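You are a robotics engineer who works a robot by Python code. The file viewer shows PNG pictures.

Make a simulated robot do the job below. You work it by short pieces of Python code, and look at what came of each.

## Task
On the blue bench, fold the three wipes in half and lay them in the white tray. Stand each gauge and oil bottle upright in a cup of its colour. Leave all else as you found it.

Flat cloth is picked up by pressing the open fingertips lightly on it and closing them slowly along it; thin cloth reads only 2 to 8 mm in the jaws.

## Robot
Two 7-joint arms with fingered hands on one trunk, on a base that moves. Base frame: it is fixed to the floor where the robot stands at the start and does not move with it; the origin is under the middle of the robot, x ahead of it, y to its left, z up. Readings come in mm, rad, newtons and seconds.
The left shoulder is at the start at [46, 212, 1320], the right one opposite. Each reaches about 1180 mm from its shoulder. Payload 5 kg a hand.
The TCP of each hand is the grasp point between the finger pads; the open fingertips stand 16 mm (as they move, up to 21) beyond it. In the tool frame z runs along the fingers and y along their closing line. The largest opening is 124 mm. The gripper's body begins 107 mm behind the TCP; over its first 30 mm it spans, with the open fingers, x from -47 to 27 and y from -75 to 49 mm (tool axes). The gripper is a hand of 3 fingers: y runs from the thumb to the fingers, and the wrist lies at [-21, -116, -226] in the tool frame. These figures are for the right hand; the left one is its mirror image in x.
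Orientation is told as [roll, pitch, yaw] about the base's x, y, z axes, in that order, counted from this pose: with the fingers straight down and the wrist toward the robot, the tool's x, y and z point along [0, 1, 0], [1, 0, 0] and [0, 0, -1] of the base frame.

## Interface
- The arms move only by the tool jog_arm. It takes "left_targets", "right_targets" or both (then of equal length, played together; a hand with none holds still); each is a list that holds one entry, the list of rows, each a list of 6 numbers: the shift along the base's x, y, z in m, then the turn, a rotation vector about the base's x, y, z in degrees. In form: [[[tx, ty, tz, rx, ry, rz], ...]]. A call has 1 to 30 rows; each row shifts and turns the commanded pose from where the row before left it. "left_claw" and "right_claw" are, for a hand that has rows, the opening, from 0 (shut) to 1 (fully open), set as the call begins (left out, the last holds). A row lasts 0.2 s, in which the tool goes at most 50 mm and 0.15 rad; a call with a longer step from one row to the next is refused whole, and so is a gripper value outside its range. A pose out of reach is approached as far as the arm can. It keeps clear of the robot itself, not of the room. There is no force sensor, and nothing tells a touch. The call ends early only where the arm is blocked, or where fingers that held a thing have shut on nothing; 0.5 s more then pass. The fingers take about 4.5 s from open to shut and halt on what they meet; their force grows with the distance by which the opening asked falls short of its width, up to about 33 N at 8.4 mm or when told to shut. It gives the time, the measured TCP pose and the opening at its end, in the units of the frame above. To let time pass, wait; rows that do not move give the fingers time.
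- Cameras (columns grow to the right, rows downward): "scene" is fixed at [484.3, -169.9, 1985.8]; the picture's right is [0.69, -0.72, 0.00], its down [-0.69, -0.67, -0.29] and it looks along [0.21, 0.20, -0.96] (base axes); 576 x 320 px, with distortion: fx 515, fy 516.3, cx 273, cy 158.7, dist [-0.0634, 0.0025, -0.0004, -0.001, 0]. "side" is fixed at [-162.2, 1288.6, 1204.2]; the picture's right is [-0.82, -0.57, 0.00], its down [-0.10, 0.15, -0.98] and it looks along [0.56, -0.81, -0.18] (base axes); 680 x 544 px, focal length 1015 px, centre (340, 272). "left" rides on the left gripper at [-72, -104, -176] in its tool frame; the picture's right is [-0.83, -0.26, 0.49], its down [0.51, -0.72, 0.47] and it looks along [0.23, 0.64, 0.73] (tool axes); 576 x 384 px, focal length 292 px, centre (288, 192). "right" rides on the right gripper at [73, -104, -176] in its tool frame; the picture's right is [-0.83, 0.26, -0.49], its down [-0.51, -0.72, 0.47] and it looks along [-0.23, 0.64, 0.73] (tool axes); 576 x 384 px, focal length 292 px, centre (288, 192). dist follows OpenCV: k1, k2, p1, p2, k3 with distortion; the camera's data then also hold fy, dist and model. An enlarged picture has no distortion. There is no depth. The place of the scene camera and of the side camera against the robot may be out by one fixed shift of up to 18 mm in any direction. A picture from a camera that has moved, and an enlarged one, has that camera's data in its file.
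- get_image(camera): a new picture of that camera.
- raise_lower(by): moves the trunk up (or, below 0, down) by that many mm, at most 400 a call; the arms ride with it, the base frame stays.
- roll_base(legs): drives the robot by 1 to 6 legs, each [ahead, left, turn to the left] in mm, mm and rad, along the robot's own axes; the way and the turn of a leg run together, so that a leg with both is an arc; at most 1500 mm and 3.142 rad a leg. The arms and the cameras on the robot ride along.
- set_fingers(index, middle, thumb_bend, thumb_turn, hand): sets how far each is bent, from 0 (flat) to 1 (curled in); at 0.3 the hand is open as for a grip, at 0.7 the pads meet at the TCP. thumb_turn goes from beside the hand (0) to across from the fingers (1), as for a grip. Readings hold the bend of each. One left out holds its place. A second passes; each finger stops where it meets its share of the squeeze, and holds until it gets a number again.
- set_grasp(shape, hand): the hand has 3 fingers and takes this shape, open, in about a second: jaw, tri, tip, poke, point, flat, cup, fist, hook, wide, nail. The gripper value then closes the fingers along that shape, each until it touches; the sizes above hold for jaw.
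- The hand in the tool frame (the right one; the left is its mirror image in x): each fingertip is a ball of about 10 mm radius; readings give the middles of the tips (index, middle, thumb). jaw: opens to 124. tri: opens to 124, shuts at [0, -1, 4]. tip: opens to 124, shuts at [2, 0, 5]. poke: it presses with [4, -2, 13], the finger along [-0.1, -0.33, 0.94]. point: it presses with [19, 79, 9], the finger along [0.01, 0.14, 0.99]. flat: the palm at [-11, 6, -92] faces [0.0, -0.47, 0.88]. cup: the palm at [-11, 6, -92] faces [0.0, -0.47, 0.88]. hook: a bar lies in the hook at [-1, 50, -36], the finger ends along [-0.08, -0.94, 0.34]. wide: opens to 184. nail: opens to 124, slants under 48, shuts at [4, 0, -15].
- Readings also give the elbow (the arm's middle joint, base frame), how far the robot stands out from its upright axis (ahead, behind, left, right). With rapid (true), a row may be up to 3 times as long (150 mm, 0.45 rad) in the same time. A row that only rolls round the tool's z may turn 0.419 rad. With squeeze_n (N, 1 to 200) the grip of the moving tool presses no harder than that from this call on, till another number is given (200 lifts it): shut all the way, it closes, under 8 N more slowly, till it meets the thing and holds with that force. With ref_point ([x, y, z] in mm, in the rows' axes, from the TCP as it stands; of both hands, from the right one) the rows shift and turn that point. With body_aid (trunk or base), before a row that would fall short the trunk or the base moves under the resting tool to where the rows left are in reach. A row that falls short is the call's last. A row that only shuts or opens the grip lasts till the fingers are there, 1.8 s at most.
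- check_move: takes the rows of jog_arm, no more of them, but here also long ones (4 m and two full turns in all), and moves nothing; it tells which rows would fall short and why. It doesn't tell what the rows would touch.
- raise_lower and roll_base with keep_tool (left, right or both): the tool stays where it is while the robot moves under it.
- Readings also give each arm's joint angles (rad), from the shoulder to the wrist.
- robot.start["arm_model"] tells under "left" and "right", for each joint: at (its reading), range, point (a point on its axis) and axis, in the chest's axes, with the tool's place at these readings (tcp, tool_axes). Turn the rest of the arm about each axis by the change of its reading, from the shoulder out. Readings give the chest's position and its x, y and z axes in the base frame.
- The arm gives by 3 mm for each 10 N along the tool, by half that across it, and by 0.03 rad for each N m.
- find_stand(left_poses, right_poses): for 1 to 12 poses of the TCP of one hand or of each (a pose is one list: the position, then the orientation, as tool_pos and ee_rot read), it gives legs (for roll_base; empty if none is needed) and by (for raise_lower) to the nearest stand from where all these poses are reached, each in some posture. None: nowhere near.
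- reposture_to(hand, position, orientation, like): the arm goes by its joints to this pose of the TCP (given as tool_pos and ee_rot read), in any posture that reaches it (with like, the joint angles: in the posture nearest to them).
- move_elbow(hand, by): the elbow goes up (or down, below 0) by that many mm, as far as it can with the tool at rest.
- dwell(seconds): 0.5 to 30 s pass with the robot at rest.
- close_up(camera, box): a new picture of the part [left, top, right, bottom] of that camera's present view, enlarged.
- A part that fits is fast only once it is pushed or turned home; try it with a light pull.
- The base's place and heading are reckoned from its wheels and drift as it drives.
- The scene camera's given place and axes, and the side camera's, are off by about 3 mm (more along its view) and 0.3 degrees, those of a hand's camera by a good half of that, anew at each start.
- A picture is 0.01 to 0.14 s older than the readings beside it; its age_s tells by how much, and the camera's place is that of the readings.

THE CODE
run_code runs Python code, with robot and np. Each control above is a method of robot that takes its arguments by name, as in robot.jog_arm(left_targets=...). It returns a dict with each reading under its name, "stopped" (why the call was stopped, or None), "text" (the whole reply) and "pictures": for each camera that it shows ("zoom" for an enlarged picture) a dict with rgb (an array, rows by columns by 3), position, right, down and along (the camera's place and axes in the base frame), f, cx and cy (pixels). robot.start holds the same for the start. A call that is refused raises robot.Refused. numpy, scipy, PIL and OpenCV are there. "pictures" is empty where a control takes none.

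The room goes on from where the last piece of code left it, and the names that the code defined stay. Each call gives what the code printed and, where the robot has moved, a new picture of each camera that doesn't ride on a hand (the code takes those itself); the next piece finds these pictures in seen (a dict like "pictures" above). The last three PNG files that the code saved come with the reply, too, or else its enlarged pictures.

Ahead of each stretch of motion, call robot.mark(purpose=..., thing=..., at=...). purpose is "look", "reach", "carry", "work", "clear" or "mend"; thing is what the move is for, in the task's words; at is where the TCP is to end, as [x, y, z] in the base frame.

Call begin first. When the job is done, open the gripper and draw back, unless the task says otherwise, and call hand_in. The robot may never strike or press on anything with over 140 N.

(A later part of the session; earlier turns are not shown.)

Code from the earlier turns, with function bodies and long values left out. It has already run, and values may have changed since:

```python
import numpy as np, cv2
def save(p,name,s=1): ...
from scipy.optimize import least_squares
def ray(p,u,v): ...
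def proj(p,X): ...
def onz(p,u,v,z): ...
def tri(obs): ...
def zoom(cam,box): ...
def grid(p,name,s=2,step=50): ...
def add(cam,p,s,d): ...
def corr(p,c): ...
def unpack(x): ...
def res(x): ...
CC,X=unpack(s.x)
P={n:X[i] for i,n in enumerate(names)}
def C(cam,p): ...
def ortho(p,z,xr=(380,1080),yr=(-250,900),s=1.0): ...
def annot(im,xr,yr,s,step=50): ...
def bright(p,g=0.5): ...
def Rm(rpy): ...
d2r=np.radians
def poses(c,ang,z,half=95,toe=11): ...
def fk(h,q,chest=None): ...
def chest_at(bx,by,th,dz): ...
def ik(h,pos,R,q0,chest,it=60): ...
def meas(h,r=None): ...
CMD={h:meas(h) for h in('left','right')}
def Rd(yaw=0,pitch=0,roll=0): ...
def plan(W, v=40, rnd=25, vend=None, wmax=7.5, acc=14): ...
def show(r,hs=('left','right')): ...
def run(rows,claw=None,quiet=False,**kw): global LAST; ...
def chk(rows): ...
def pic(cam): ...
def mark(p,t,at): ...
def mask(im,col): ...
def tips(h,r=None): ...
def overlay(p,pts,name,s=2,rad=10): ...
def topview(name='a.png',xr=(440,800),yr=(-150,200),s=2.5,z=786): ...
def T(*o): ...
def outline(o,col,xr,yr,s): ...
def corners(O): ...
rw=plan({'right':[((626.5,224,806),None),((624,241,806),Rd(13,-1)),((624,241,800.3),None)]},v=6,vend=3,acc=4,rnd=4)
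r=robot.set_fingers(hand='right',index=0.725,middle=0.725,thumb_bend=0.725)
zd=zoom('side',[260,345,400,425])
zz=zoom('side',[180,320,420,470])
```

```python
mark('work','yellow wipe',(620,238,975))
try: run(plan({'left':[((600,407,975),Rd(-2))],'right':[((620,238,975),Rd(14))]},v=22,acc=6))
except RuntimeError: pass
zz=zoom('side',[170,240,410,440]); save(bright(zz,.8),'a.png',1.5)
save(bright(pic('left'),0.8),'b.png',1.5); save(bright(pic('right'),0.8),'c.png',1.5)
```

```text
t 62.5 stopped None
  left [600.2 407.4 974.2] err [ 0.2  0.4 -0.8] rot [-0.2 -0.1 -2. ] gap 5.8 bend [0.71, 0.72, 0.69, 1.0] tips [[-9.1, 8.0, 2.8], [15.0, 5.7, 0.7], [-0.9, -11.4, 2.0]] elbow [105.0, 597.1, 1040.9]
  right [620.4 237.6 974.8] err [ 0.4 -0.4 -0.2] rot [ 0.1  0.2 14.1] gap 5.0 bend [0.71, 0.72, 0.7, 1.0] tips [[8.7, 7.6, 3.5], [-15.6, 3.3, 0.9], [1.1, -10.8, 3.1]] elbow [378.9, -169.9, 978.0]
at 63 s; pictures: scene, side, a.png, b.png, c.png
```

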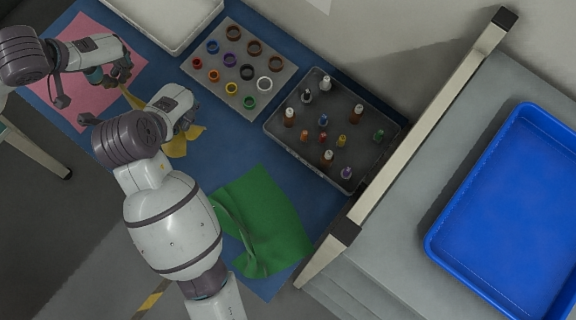

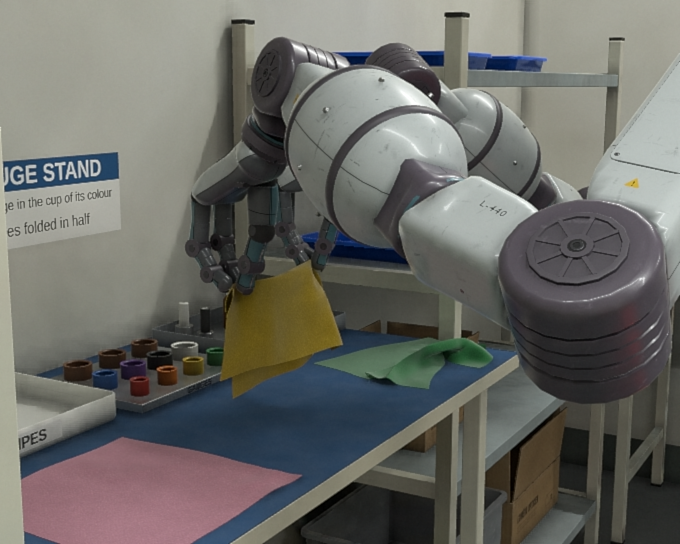

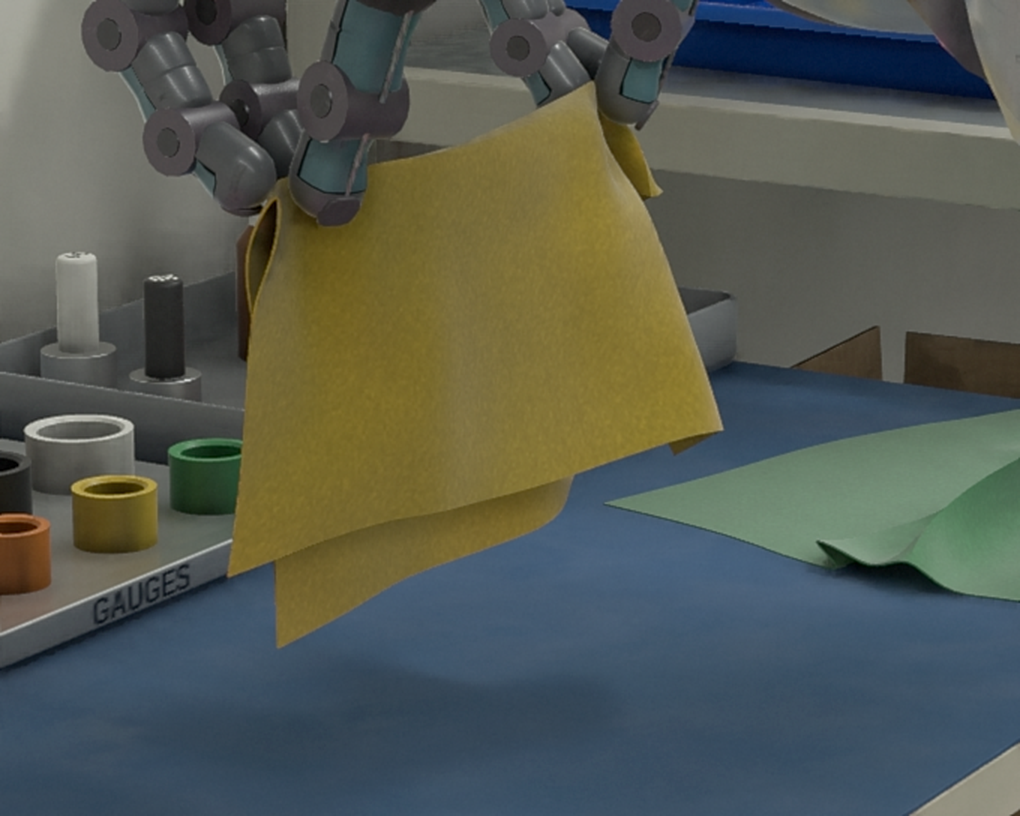

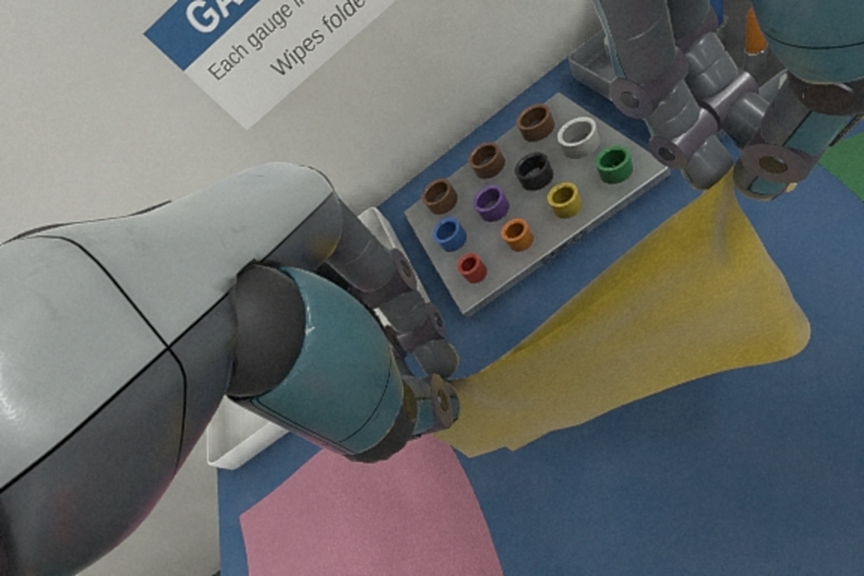

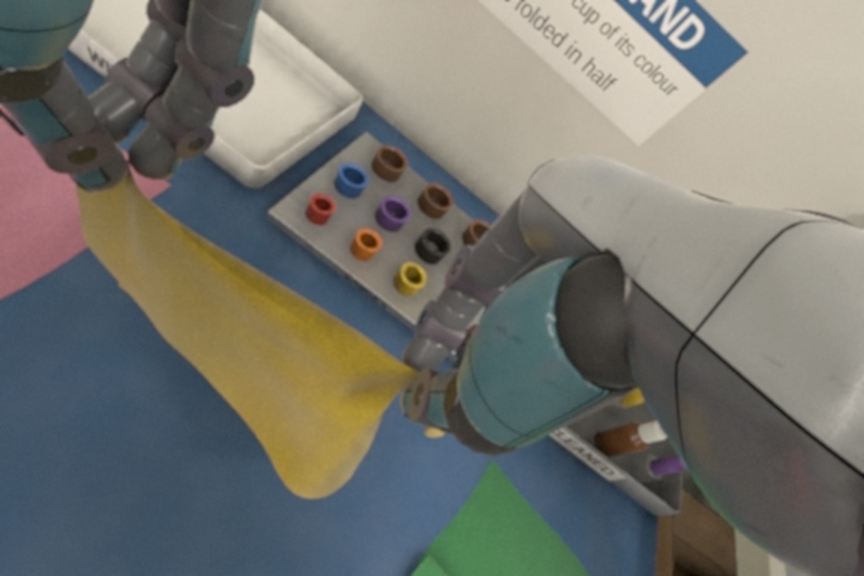

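```python
save(bright(zoom('scene',[110,70,230,175]),0.8),'a.png',2)
save(bright(zoom('side',[260,240,380,400]),0.8),'b.png',1.5)
save(bright(zoom('right',[130,200,330,350]),0.8),'c.png',1.5)
```

```text
at 65 s; pictures: a.png, b.png, c.png
```

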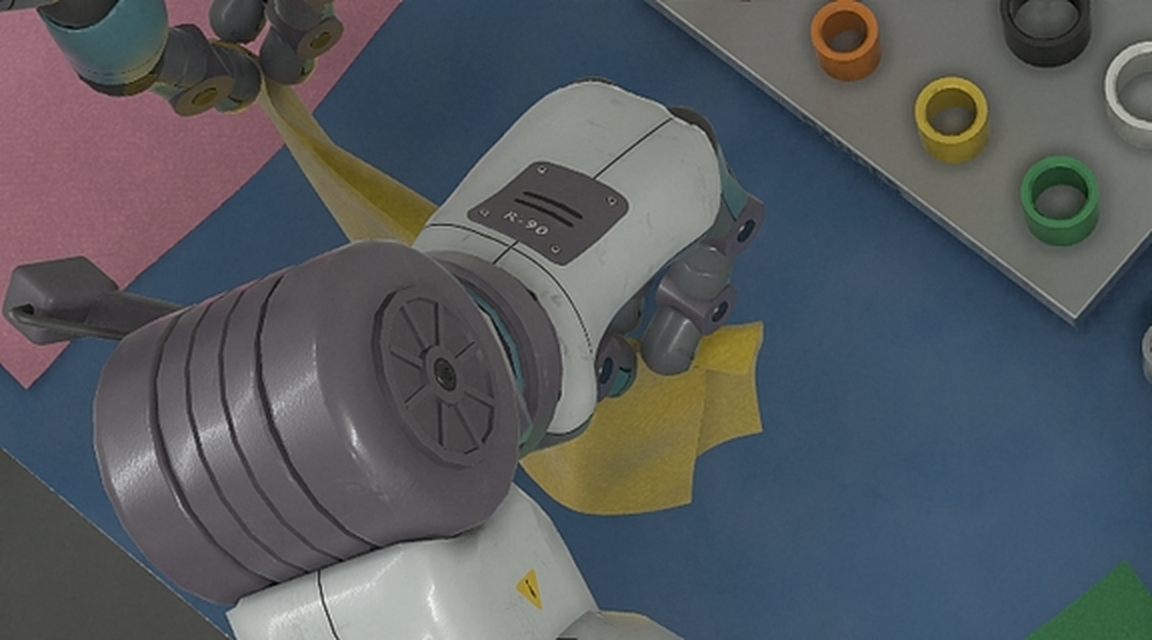

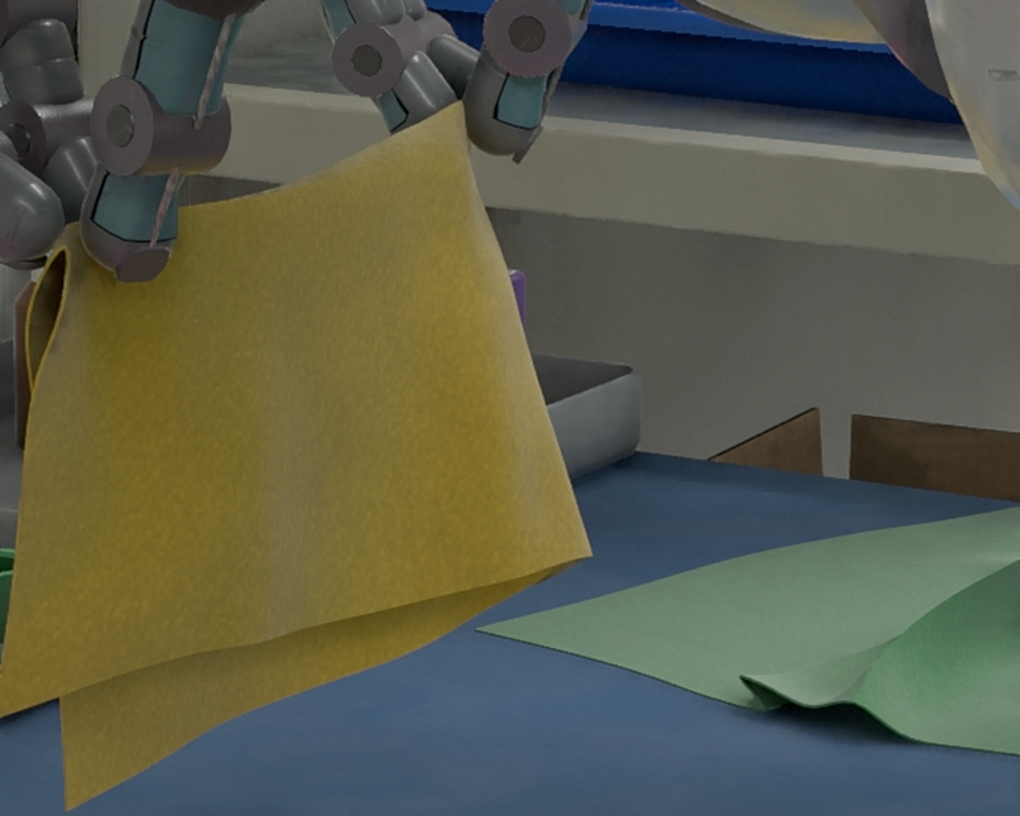

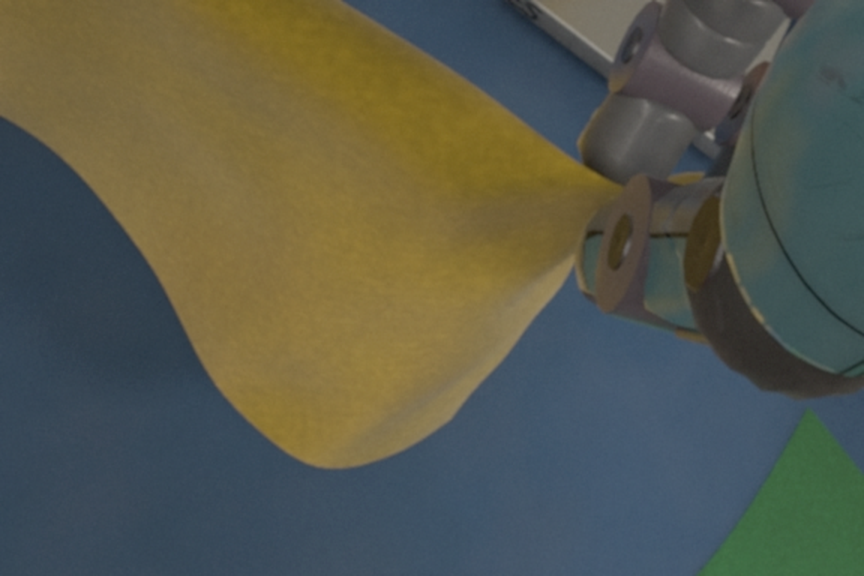

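```python
mark('carry','yellow wipe',(658,562,975))
r=robot.roll_base(legs=[[85,232,0.14]]); LAST=r
print(r['text'])
for h in CMD: CMD[h]=meas(h)
L2=pic('left');R2=pic('right')
save(bright(L2,0.8),'b.png',2); save(bright(R2,0.8),'c.png',2)
```

```text
time_s: 68.2
left_tool_pos: [611.7, 718.6, 974.1]
left_ee_rot: [-0.004, -0.002, 0.099]
left_finger_gap: 5.8
left_shape: fingers
left_bend: [0.71, 0.72, 0.69, 1.0]
left_fingertips: [[-9.1, 8.0, 2.8], [15.0, 5.7, 0.7], [-0.9, -11.4, 2.0]]
left_joint angles: [0.407, 0.935, 0.014, 2.138, 0.794, -1.386, 0.417]
left_elbow: [95.1, 840.1, 1041.2]
right_tool_pos: [654.1, 553.0, 974.4]
right_ee_rot: [0.002, 0.004, 0.38]
right_finger_gap: 5.0
right_shape: fingers
right_bend: [0.71, 0.72, 0.7, 1.0]
right_fingertips: [[8.7, 7.6, 3.5], [-15.6, 3.3, 0.9], [1.1, -10.8, 3.1]]
right_joint angles: [1.052, -0.026, -0.967, 1.803, 0.155, -1.758, 0.812]
right_elbow: [469.9, 117.1, 978.0]
trunk travel left (down, up): [-506.0, 57.0]
robot x, y, heading: [71.5, 232.4, 0.135]
stands out: [680.0, 260.0, 690.0, 290.0]
chest position: [97.9, 238.1, 1326.6]
chest axes: [[0.9395, 0.127, -0.3182], [-0.1341, 0.991, -0.0004], [0.3153, 0.043, 0.948]]
at 68 s; pictures: scene, side, b.png, c.png
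```

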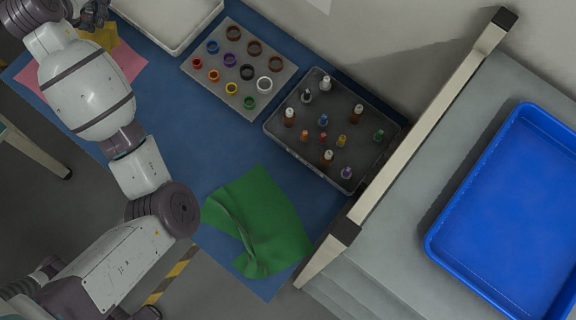

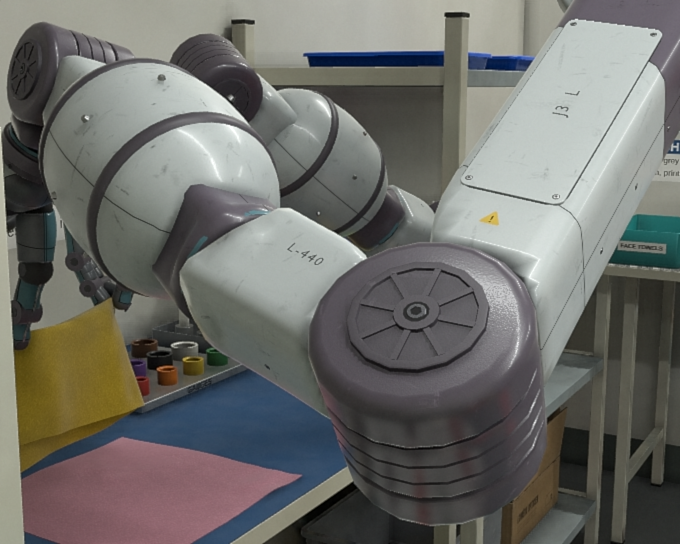

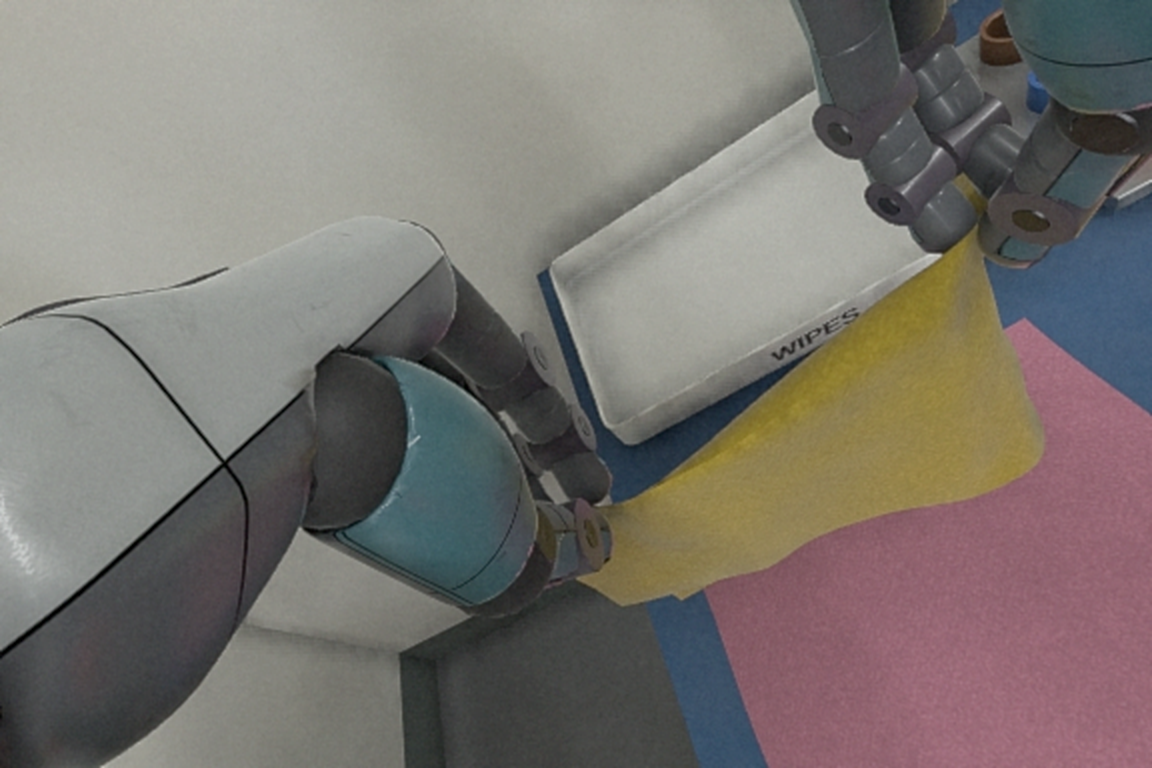

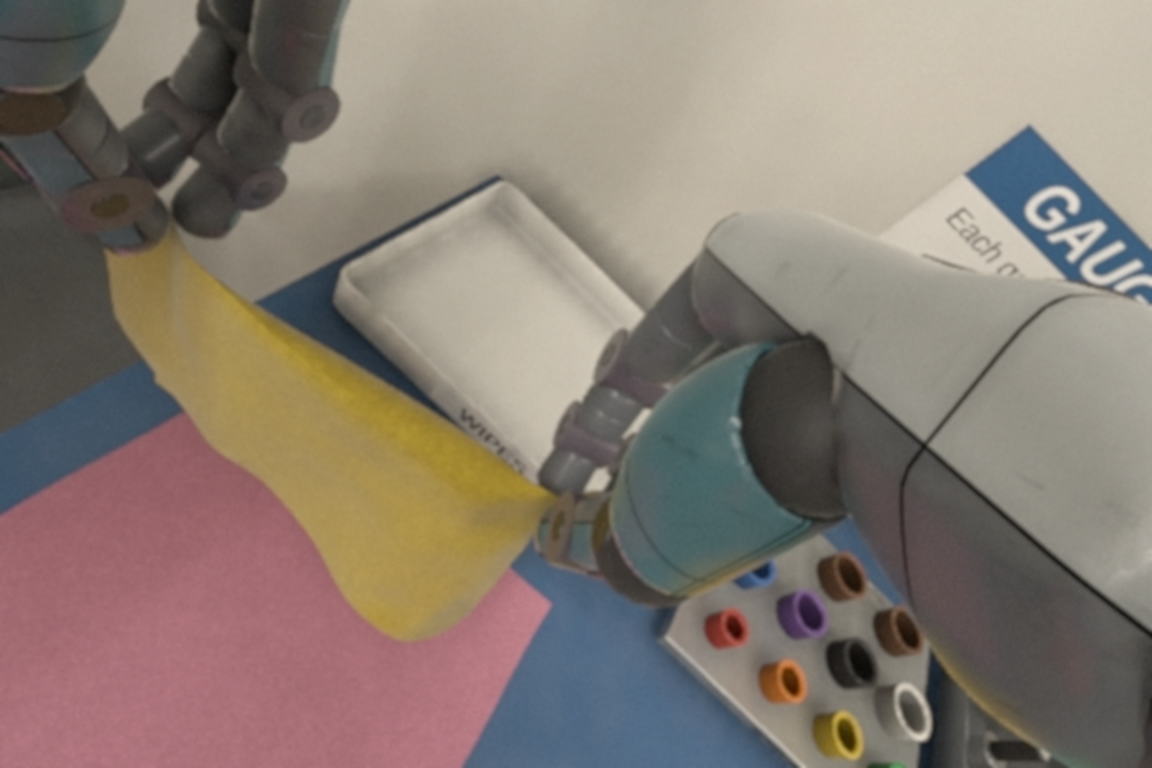

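```python
def camR(p): return np.array([p['right'],p['down'],p['along']]).T
MOUNT={h:camR(robot.start['pictures'][h]).T@CC[h][3:] for h in('left','right')}
def H(h,p,off=(0,0,0)):
    return corr(p,np.r_[off,camR(p)@MOUNT[h]])
def offs(h,p,d,s=2):
    q=H(h,p)
    def f(x): return np.concatenate([proj(corr(q,np.r_[x,0,0,0]),P[k])-np.array(uv)/s for k,uv in d.items()])
    so=least_squares(f,np.zeros(3)); print(h,'true - told',so.x,'rms px',np.sqrt(np.mean(so.fun**2)).round(2)); return so.x
oR=offs('right',R2,dict(c_red=(729,626),c_orange=(786,680),c_yellow=(843,734),c_purple=(807,612),c_black=(858,662),c_white=(910,710),c_bA=(847,573),c_bB=(904,629),w_pink_fr=(552,605),pl_nl=(665,636)))
q=H('left',L2); print('pink fr by left',onz(q,1025/2,319/2,786),P['w_pink_fr'])
qr=H('right',R2,oR)
print('tray nl',onz(q,612/2,428/2,821),onz(qr,340/2,272/2,821)); print('tray fl',onz(q,552/2,264/2,821),onz(qr,505/2,180/2,821))
print('wall/bench corner',onz(q,537/2,276/2,784))
```

```text
right true - told [-10.96  16.72  12.48] rms px 11.29
pink fr by left [710.91 494.77 786.  ] [712.82 492.8  786.78]
tray nl [739.96 749.8  821.  ] [741.31 776.37 821.  ]
tray fl [932.42 766.37 821.  ] [941.99 796.1  821.  ]
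wall/bench corner [974.55 799.9  784.  ]
at 68 s; pictures: none, as the robot has not moved
```

```python
R2=pic('right')
ks=['c_red','c_orange','c_yellow','c_purple','c_black','c_white','c_bA','c_bB','w_pink_fr','pl_nl']
for k in ks: print(k,proj(H('right',R2),P[k])*2)
overlay(H('right',R2),[P[k] for k in ks],'a.png',2,rad=3)
```

```text
c_red [734.65 628.23]
c_orange [791.16 681.99]
c_yellow [846.59 735.65]
c_purple [809.35 613.9 ]
c_black [860.29 663.04]
c_white [910.67 711.84]
c_bA [792.41 520.81]
c_bB [849.55 576.47]
w_pink_fr [549.84 606.82]
pl_nl [665.04 639.37]
at 70 s; pictures: a.png
```

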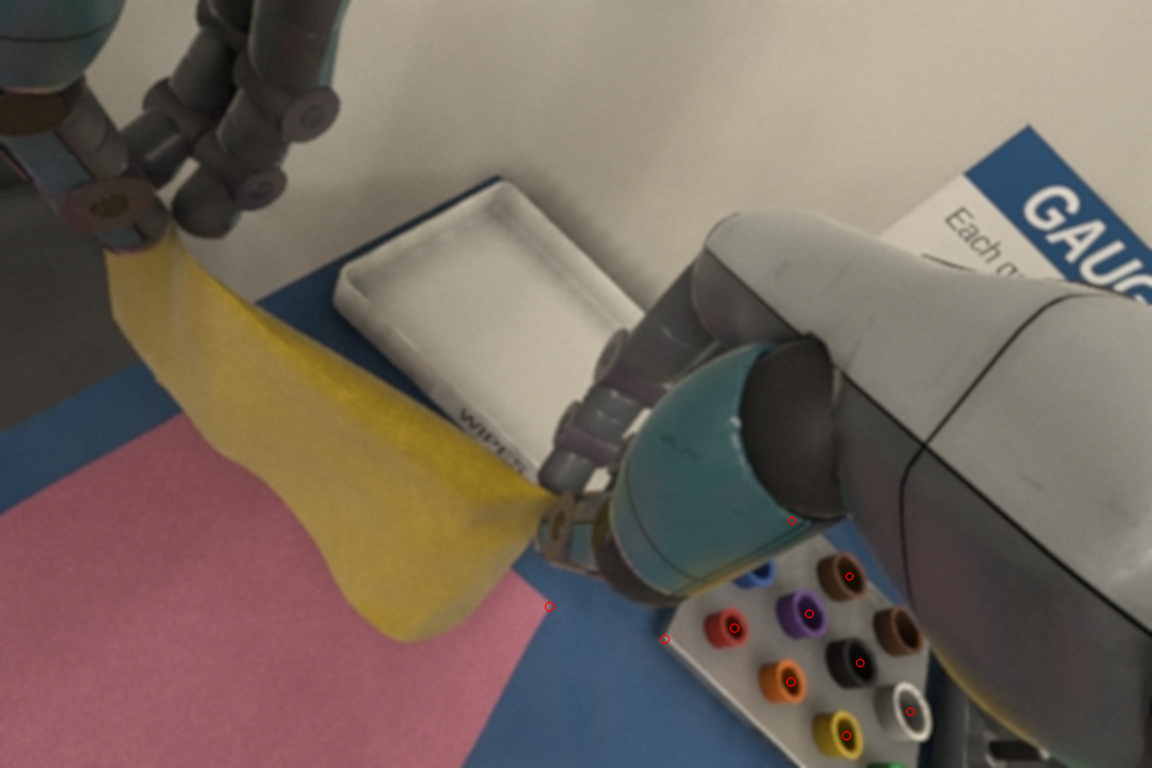

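```python
TC=np.array([852.,608.]); TA=5.6; eu=np.array([np.cos(d2r(TA)),np.sin(d2r(TA))]); ev=np.array([-eu[1],eu[0]])
def TP(u,v,z): return np.r_[TC+u*eu+v*ev,z]
path=[(-135,945),(-85,918),(-30,872),(18,836),(50,822)]
rows=plan({'left':[(TP(u,92,z),Rd(-3)) for u,z in path],'right':[(TP(u,-78,z),Rd(13)) for u,z in path]},v=20,rnd=30,acc=5,vend=3)
r=chk(rows)
if 'every row is in reach' in r['text']:
    mark('carry','yellow wipe',TP(50,-78,822))
    run(rows)
    save(bright(pic('left'),0.8),'b.png',2); save(bright(pic('right'),0.8),'c.png',2)
    save(bright(zoom('side',[0,300,170,470]),0.8),'a.png',1.5)
```

```text
21 rows: every row is in reach
left fingertips at the last pose, as now bent (base frame): [[900.0, 695.0, 819.0], [899.0, 719.0, 821.0], [882.0, 704.0, 819.0]]
right fingertips at the last pose, as now bent (base frame): [[915.0, 546.0, 819.0], [917.0, 520.0, 822.0], [898.0, 534.0, 819.0]]
t 74.3 stopped None
  left [892.6 704.2 822.7] err [-0.2 -0.2  0.7] rot [ 0.  -0.1 -3. ] gap 5.8 bend [0.71, 0.72, 0.69, 1.0] tips [[-9.1, 8.0, 2.8], [15.0, 5.7, 0.7], [-0.9, -11.4, 2.0]] elbow [335.9, 718.0, 1010.1]
  right [909.7 534.7 822.6] err [ 0.3 -0.6  0.6] rot [-0.3 -0.1 13.2] gap 5.0 bend [0.71, 0.72, 0.7, 1.0] tips [[8.7, 7.6, 3.5], [-15.6, 3.3, 0.9], [1.1, -10.8, 3.1]] elbow [538.9, 132.1, 1067.1]
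at 75 s; pictures: scene, side, b.png, c.png, a.png
```

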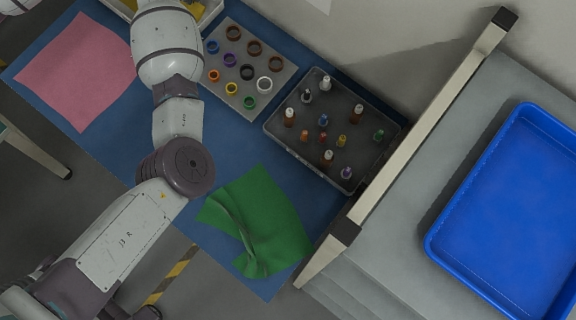

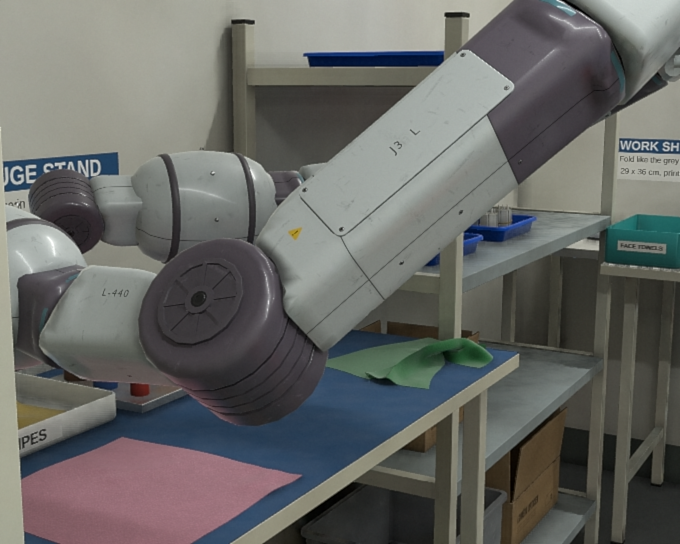

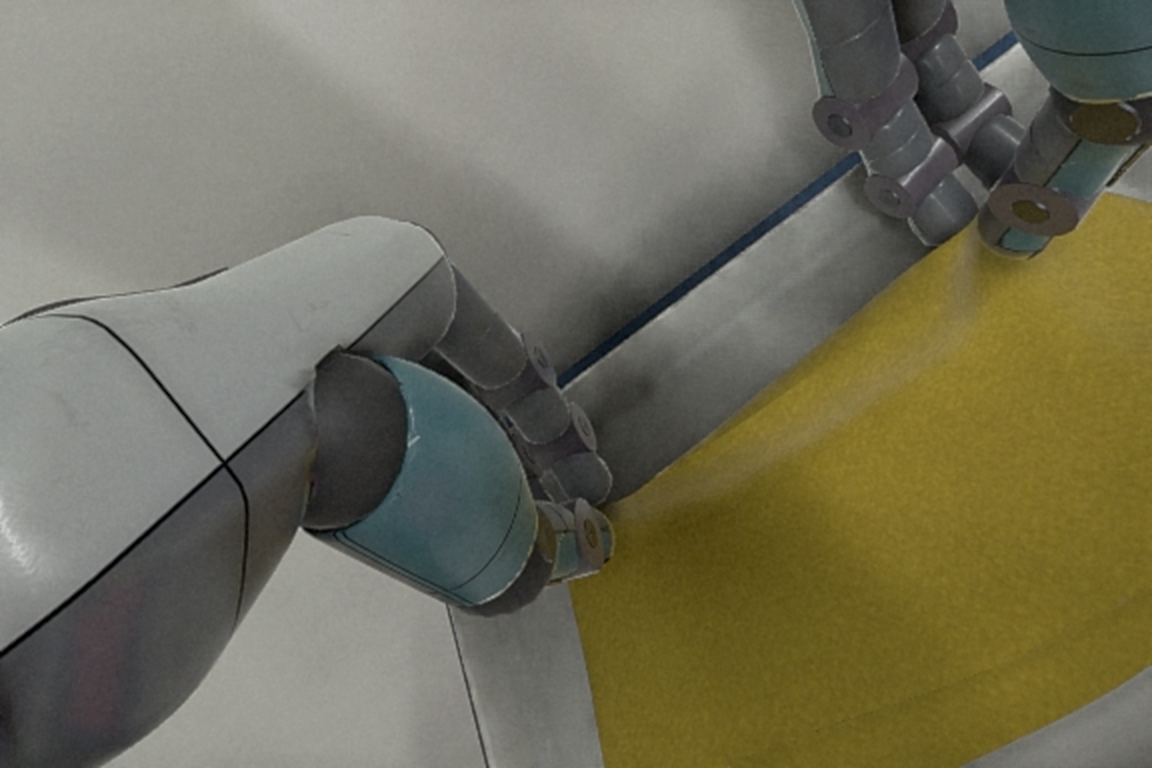

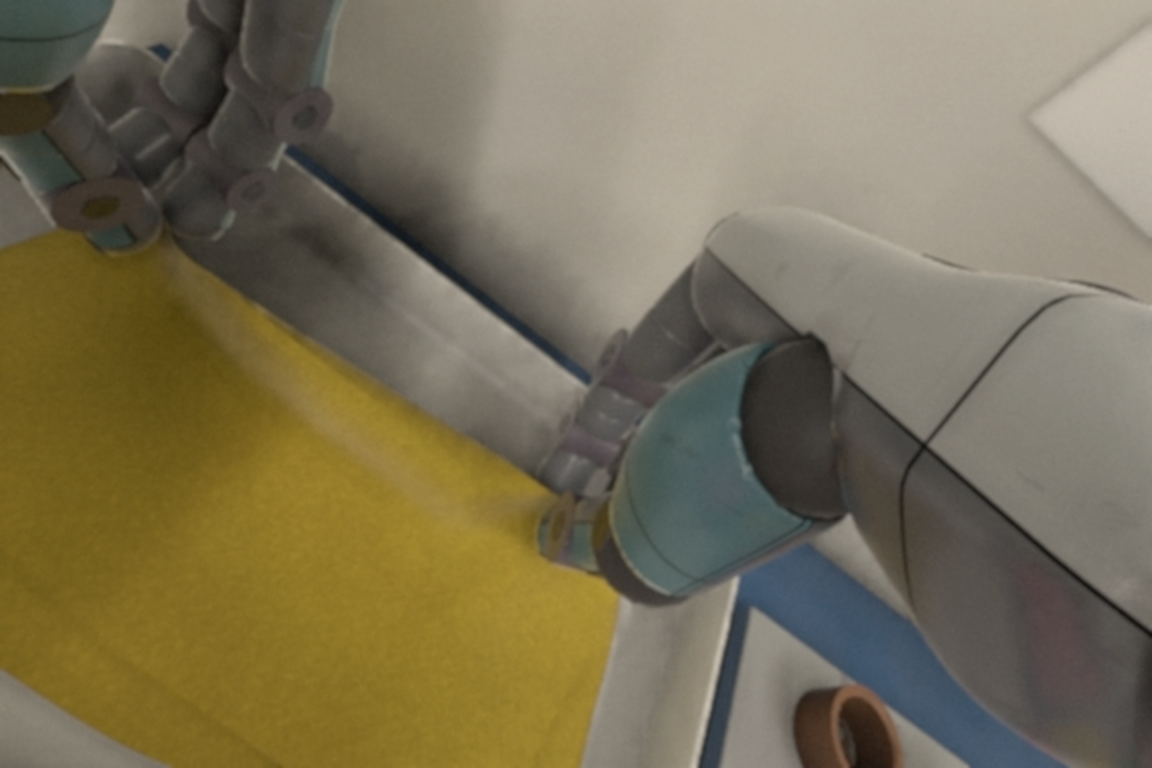

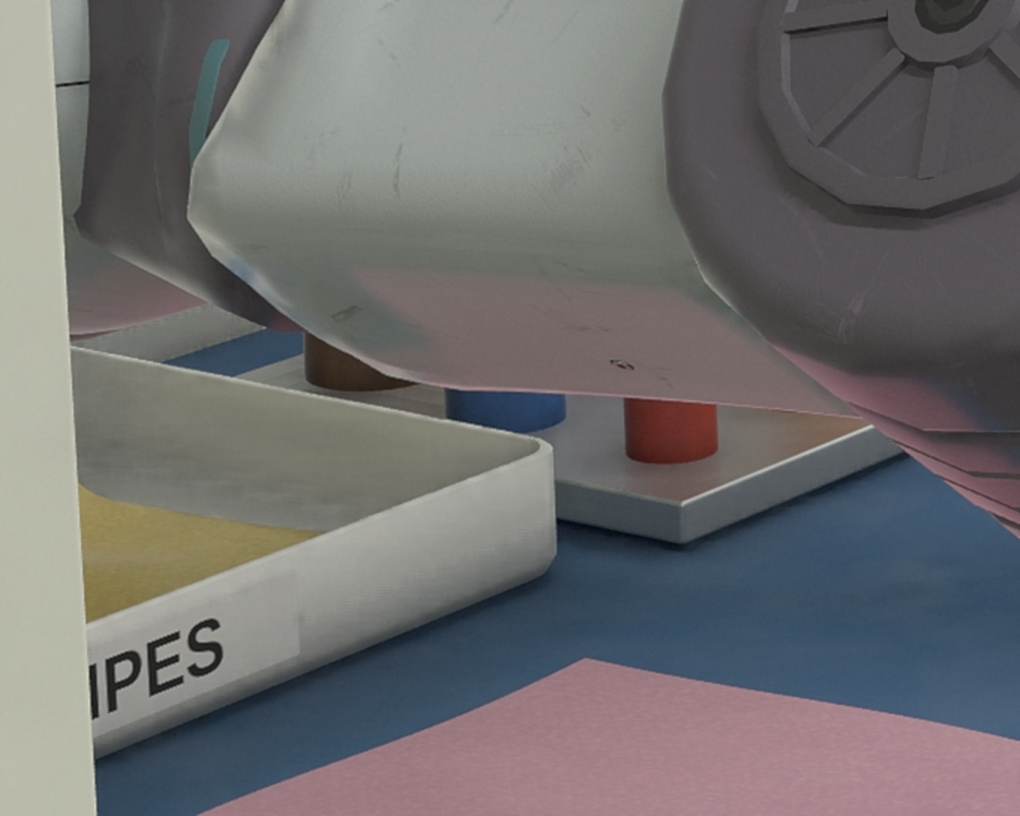

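```python
mark('clear','yellow wipe',TP(-40,-90,930))
rows=plan({'left':[(TP(50,92,875),None),(TP(-40,92,930),Rd(-1))],'right':[(TP(50,-78,875),None),(TP(-40,-90,930),Rd(11))]},v=25,rnd=25,acc=6)
rows={h:np.r_[np.zeros((4,6)),w] for h,w in rows.items()}
run(rows,claw=0.2)
L3=pic('left');R3=pic('right')
save(bright(L3,0.8),'b.png',2); save(bright(R3,0.8),'c.png',2)
```

```text
t 79.8 stopped None
  left [803.  695.8 930.3] err [-0.2  0.1  0.3] rot [ 0.3  0.  -0.9] gap 25.9 bend [0.62, 0.62, 0.61, 1.0] tips [[-8.4, 22.2, 5.0], [14.9, 21.7, 4.8], [-0.1, -23.7, 2.9]] elbow [271.1, 772.0, 1015.0]
  right [820.6 514.8 931.3] err [-0.4  0.3  1.3] rot [ 0.1  0.1 11.2] gap 25.6 bend [0.63, 0.62, 0.62, 1.0] tips [[8.5, 22.4, 3.3], [-16.4, 22.2, 4.7], [-0.4, -23.2, 3.4]] elbow [545.0, 72.9, 1058.2]
at 80 s; pictures: scene, side, b.png, c.png
```

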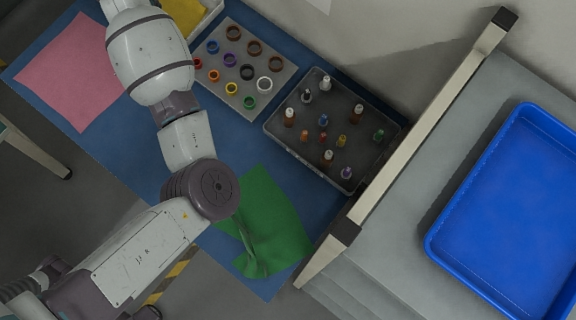

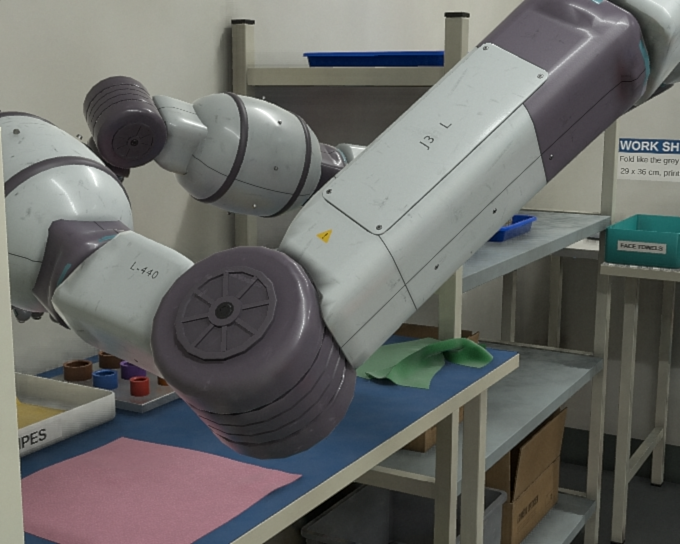

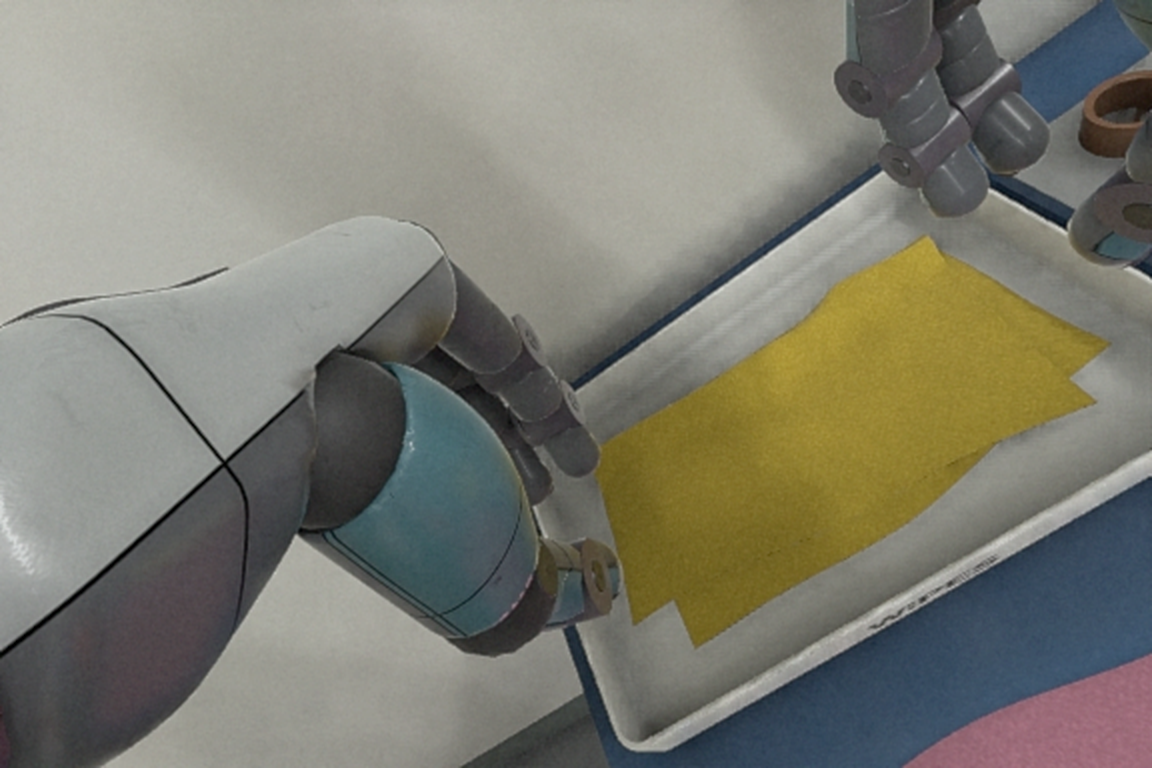

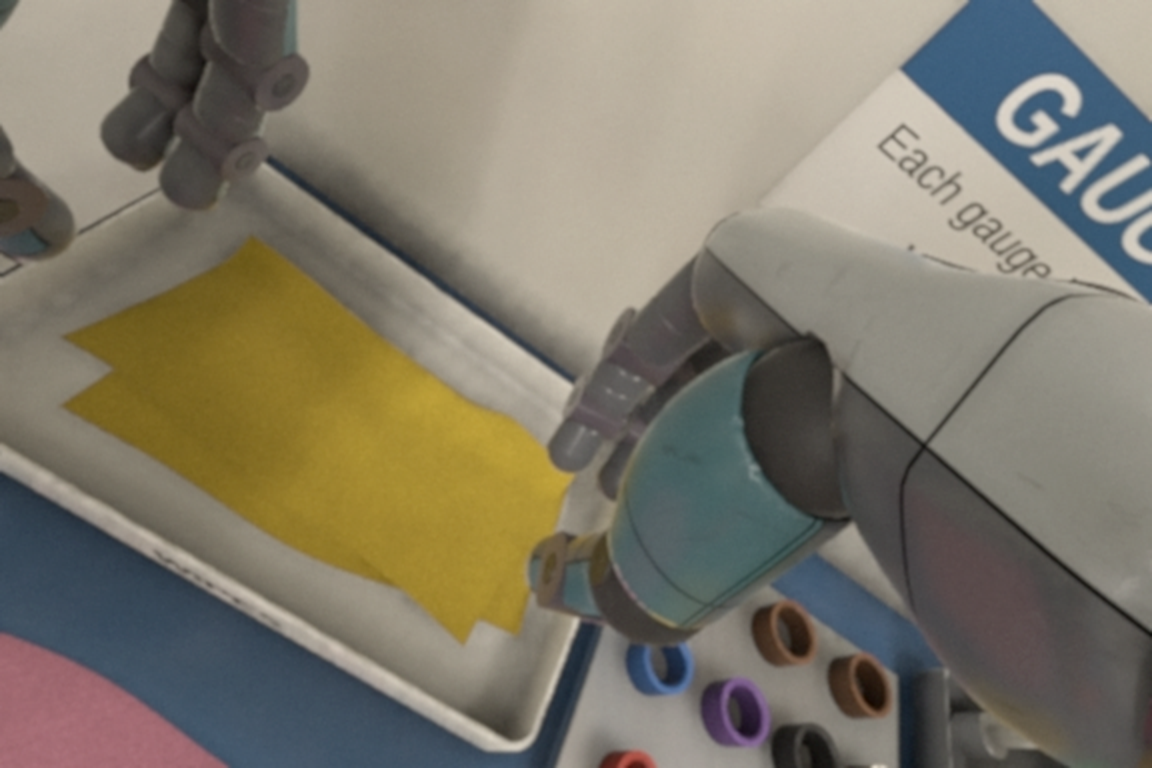

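```python
q=H('left',L3)
def uv(X): return np.r_[(X[:2]-TC)@eu,(X[:2]-TC)@ev]
cs={k:uv(onz(q,u/2,v/2,790)) for k,(u,v) in dict(topL=(634,625),botL=(697,649),topR=(1097,402),botR=(1111,343),creaseR=(927,235)).items()}
print(cs, np.linalg.norm(cs['topL']-cs['botL']),np.linalg.norm(cs['topR']-cs['botR']))
xr=(720,1000);yr=(430,800)
save(annot(bright(ortho(q,790,xr,yr,3),.8),xr,yr,3,25),'a.png')
```

```text
{'topL': array([-37.1 , 136.74]), 'botL': array([-64.68, 110.74]), 'topR': array([ -64.05, -109.71]), 'botR': array([ -45.23, -135.52]), 'creaseR': array([  64.26, -130.23])} 37.90327047075633 31.93752295341567
at 80 s; pictures: a.png
```

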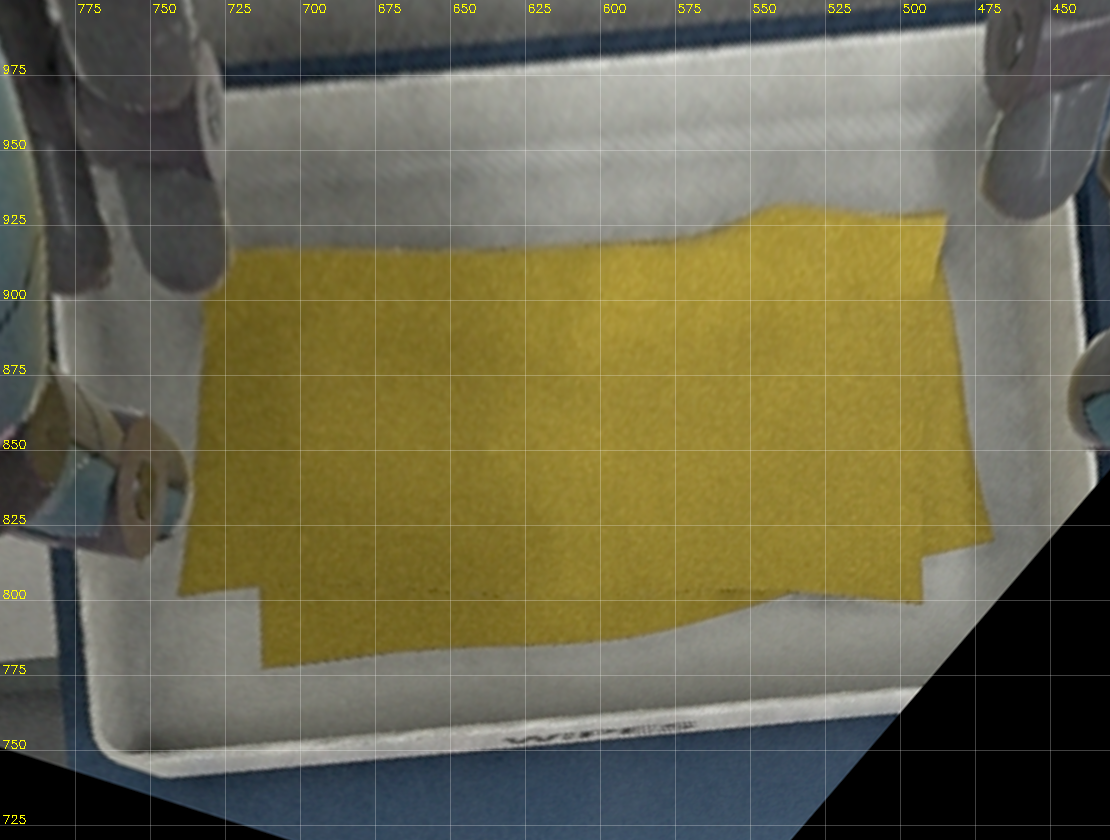

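```python
NAIL=np.array([0,-26.5,16.2])
RL=Rd(0,-12); RR=Rd(13,-12)
def at_nail(R,u,v,z): return TP(u,v,z)-R@NAIL
pl=at_nail(RL,-56,85,787.5); pr=at_nail(RR,-55.5,-98,787.5); print(pl,pr)
rows=plan({'left':[(pl+[0,0,45],RL),(pl+[0,0,2],None)],'right':[(pr+[0,0,45],RR),(pr+[0,0,2],None)]},v=25,rnd=15,acc=7,vend=3)
r=chk(rows)
if 'every row is in reach' in r['text']:
    mark('mend','yellow wipe',pr)
    run(rows)
    save(bright(pic('left'),0.8),'b.png',2); save(bright(pic('right'),0.8),'c.png',2)
```

```text
[810.53 687.13 808.86] [828.3  510.13 808.86]
10 rows: every row is in reach
left fingertips at the last pose, as now bent (base frame): [[833.0, 679.0, 811.0], [833.0, 702.0, 811.0], [787.0, 687.0, 803.0]]
right fingertips at the last pose, as now bent (base frame): [[848.0, 524.0, 813.0], [854.0, 500.0, 812.0], [807.0, 505.0, 804.0]]
t 82.0 stopped None
  left [810.2 686.9 811.3] err [-0.3 -0.2  0.4] rot [  0.  -12.   -0.2] gap 25.9 bend [0.62, 0.62, 0.61, 1.0] tips [[-8.4, 22.2, 5.0], [14.9, 21.7, 4.8], [-0.1, -23.7, 2.9]] elbow [211.0, 741.1, 959.1]
  right [828.5 510.3 812.5] err [0.2 0.2 1.6] rot [  0.1 -11.9  13. ] gap 25.6 bend [0.63, 0.62, 0.62, 1.0] tips [[8.5, 22.4, 3.3], [-16.4, 22.2, 4.7], [-0.4, -23.2, 3.4]] elbow [504.1, 46.0, 1002.9]
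at 82 s; pictures: scene, side, b.png, c.png
```

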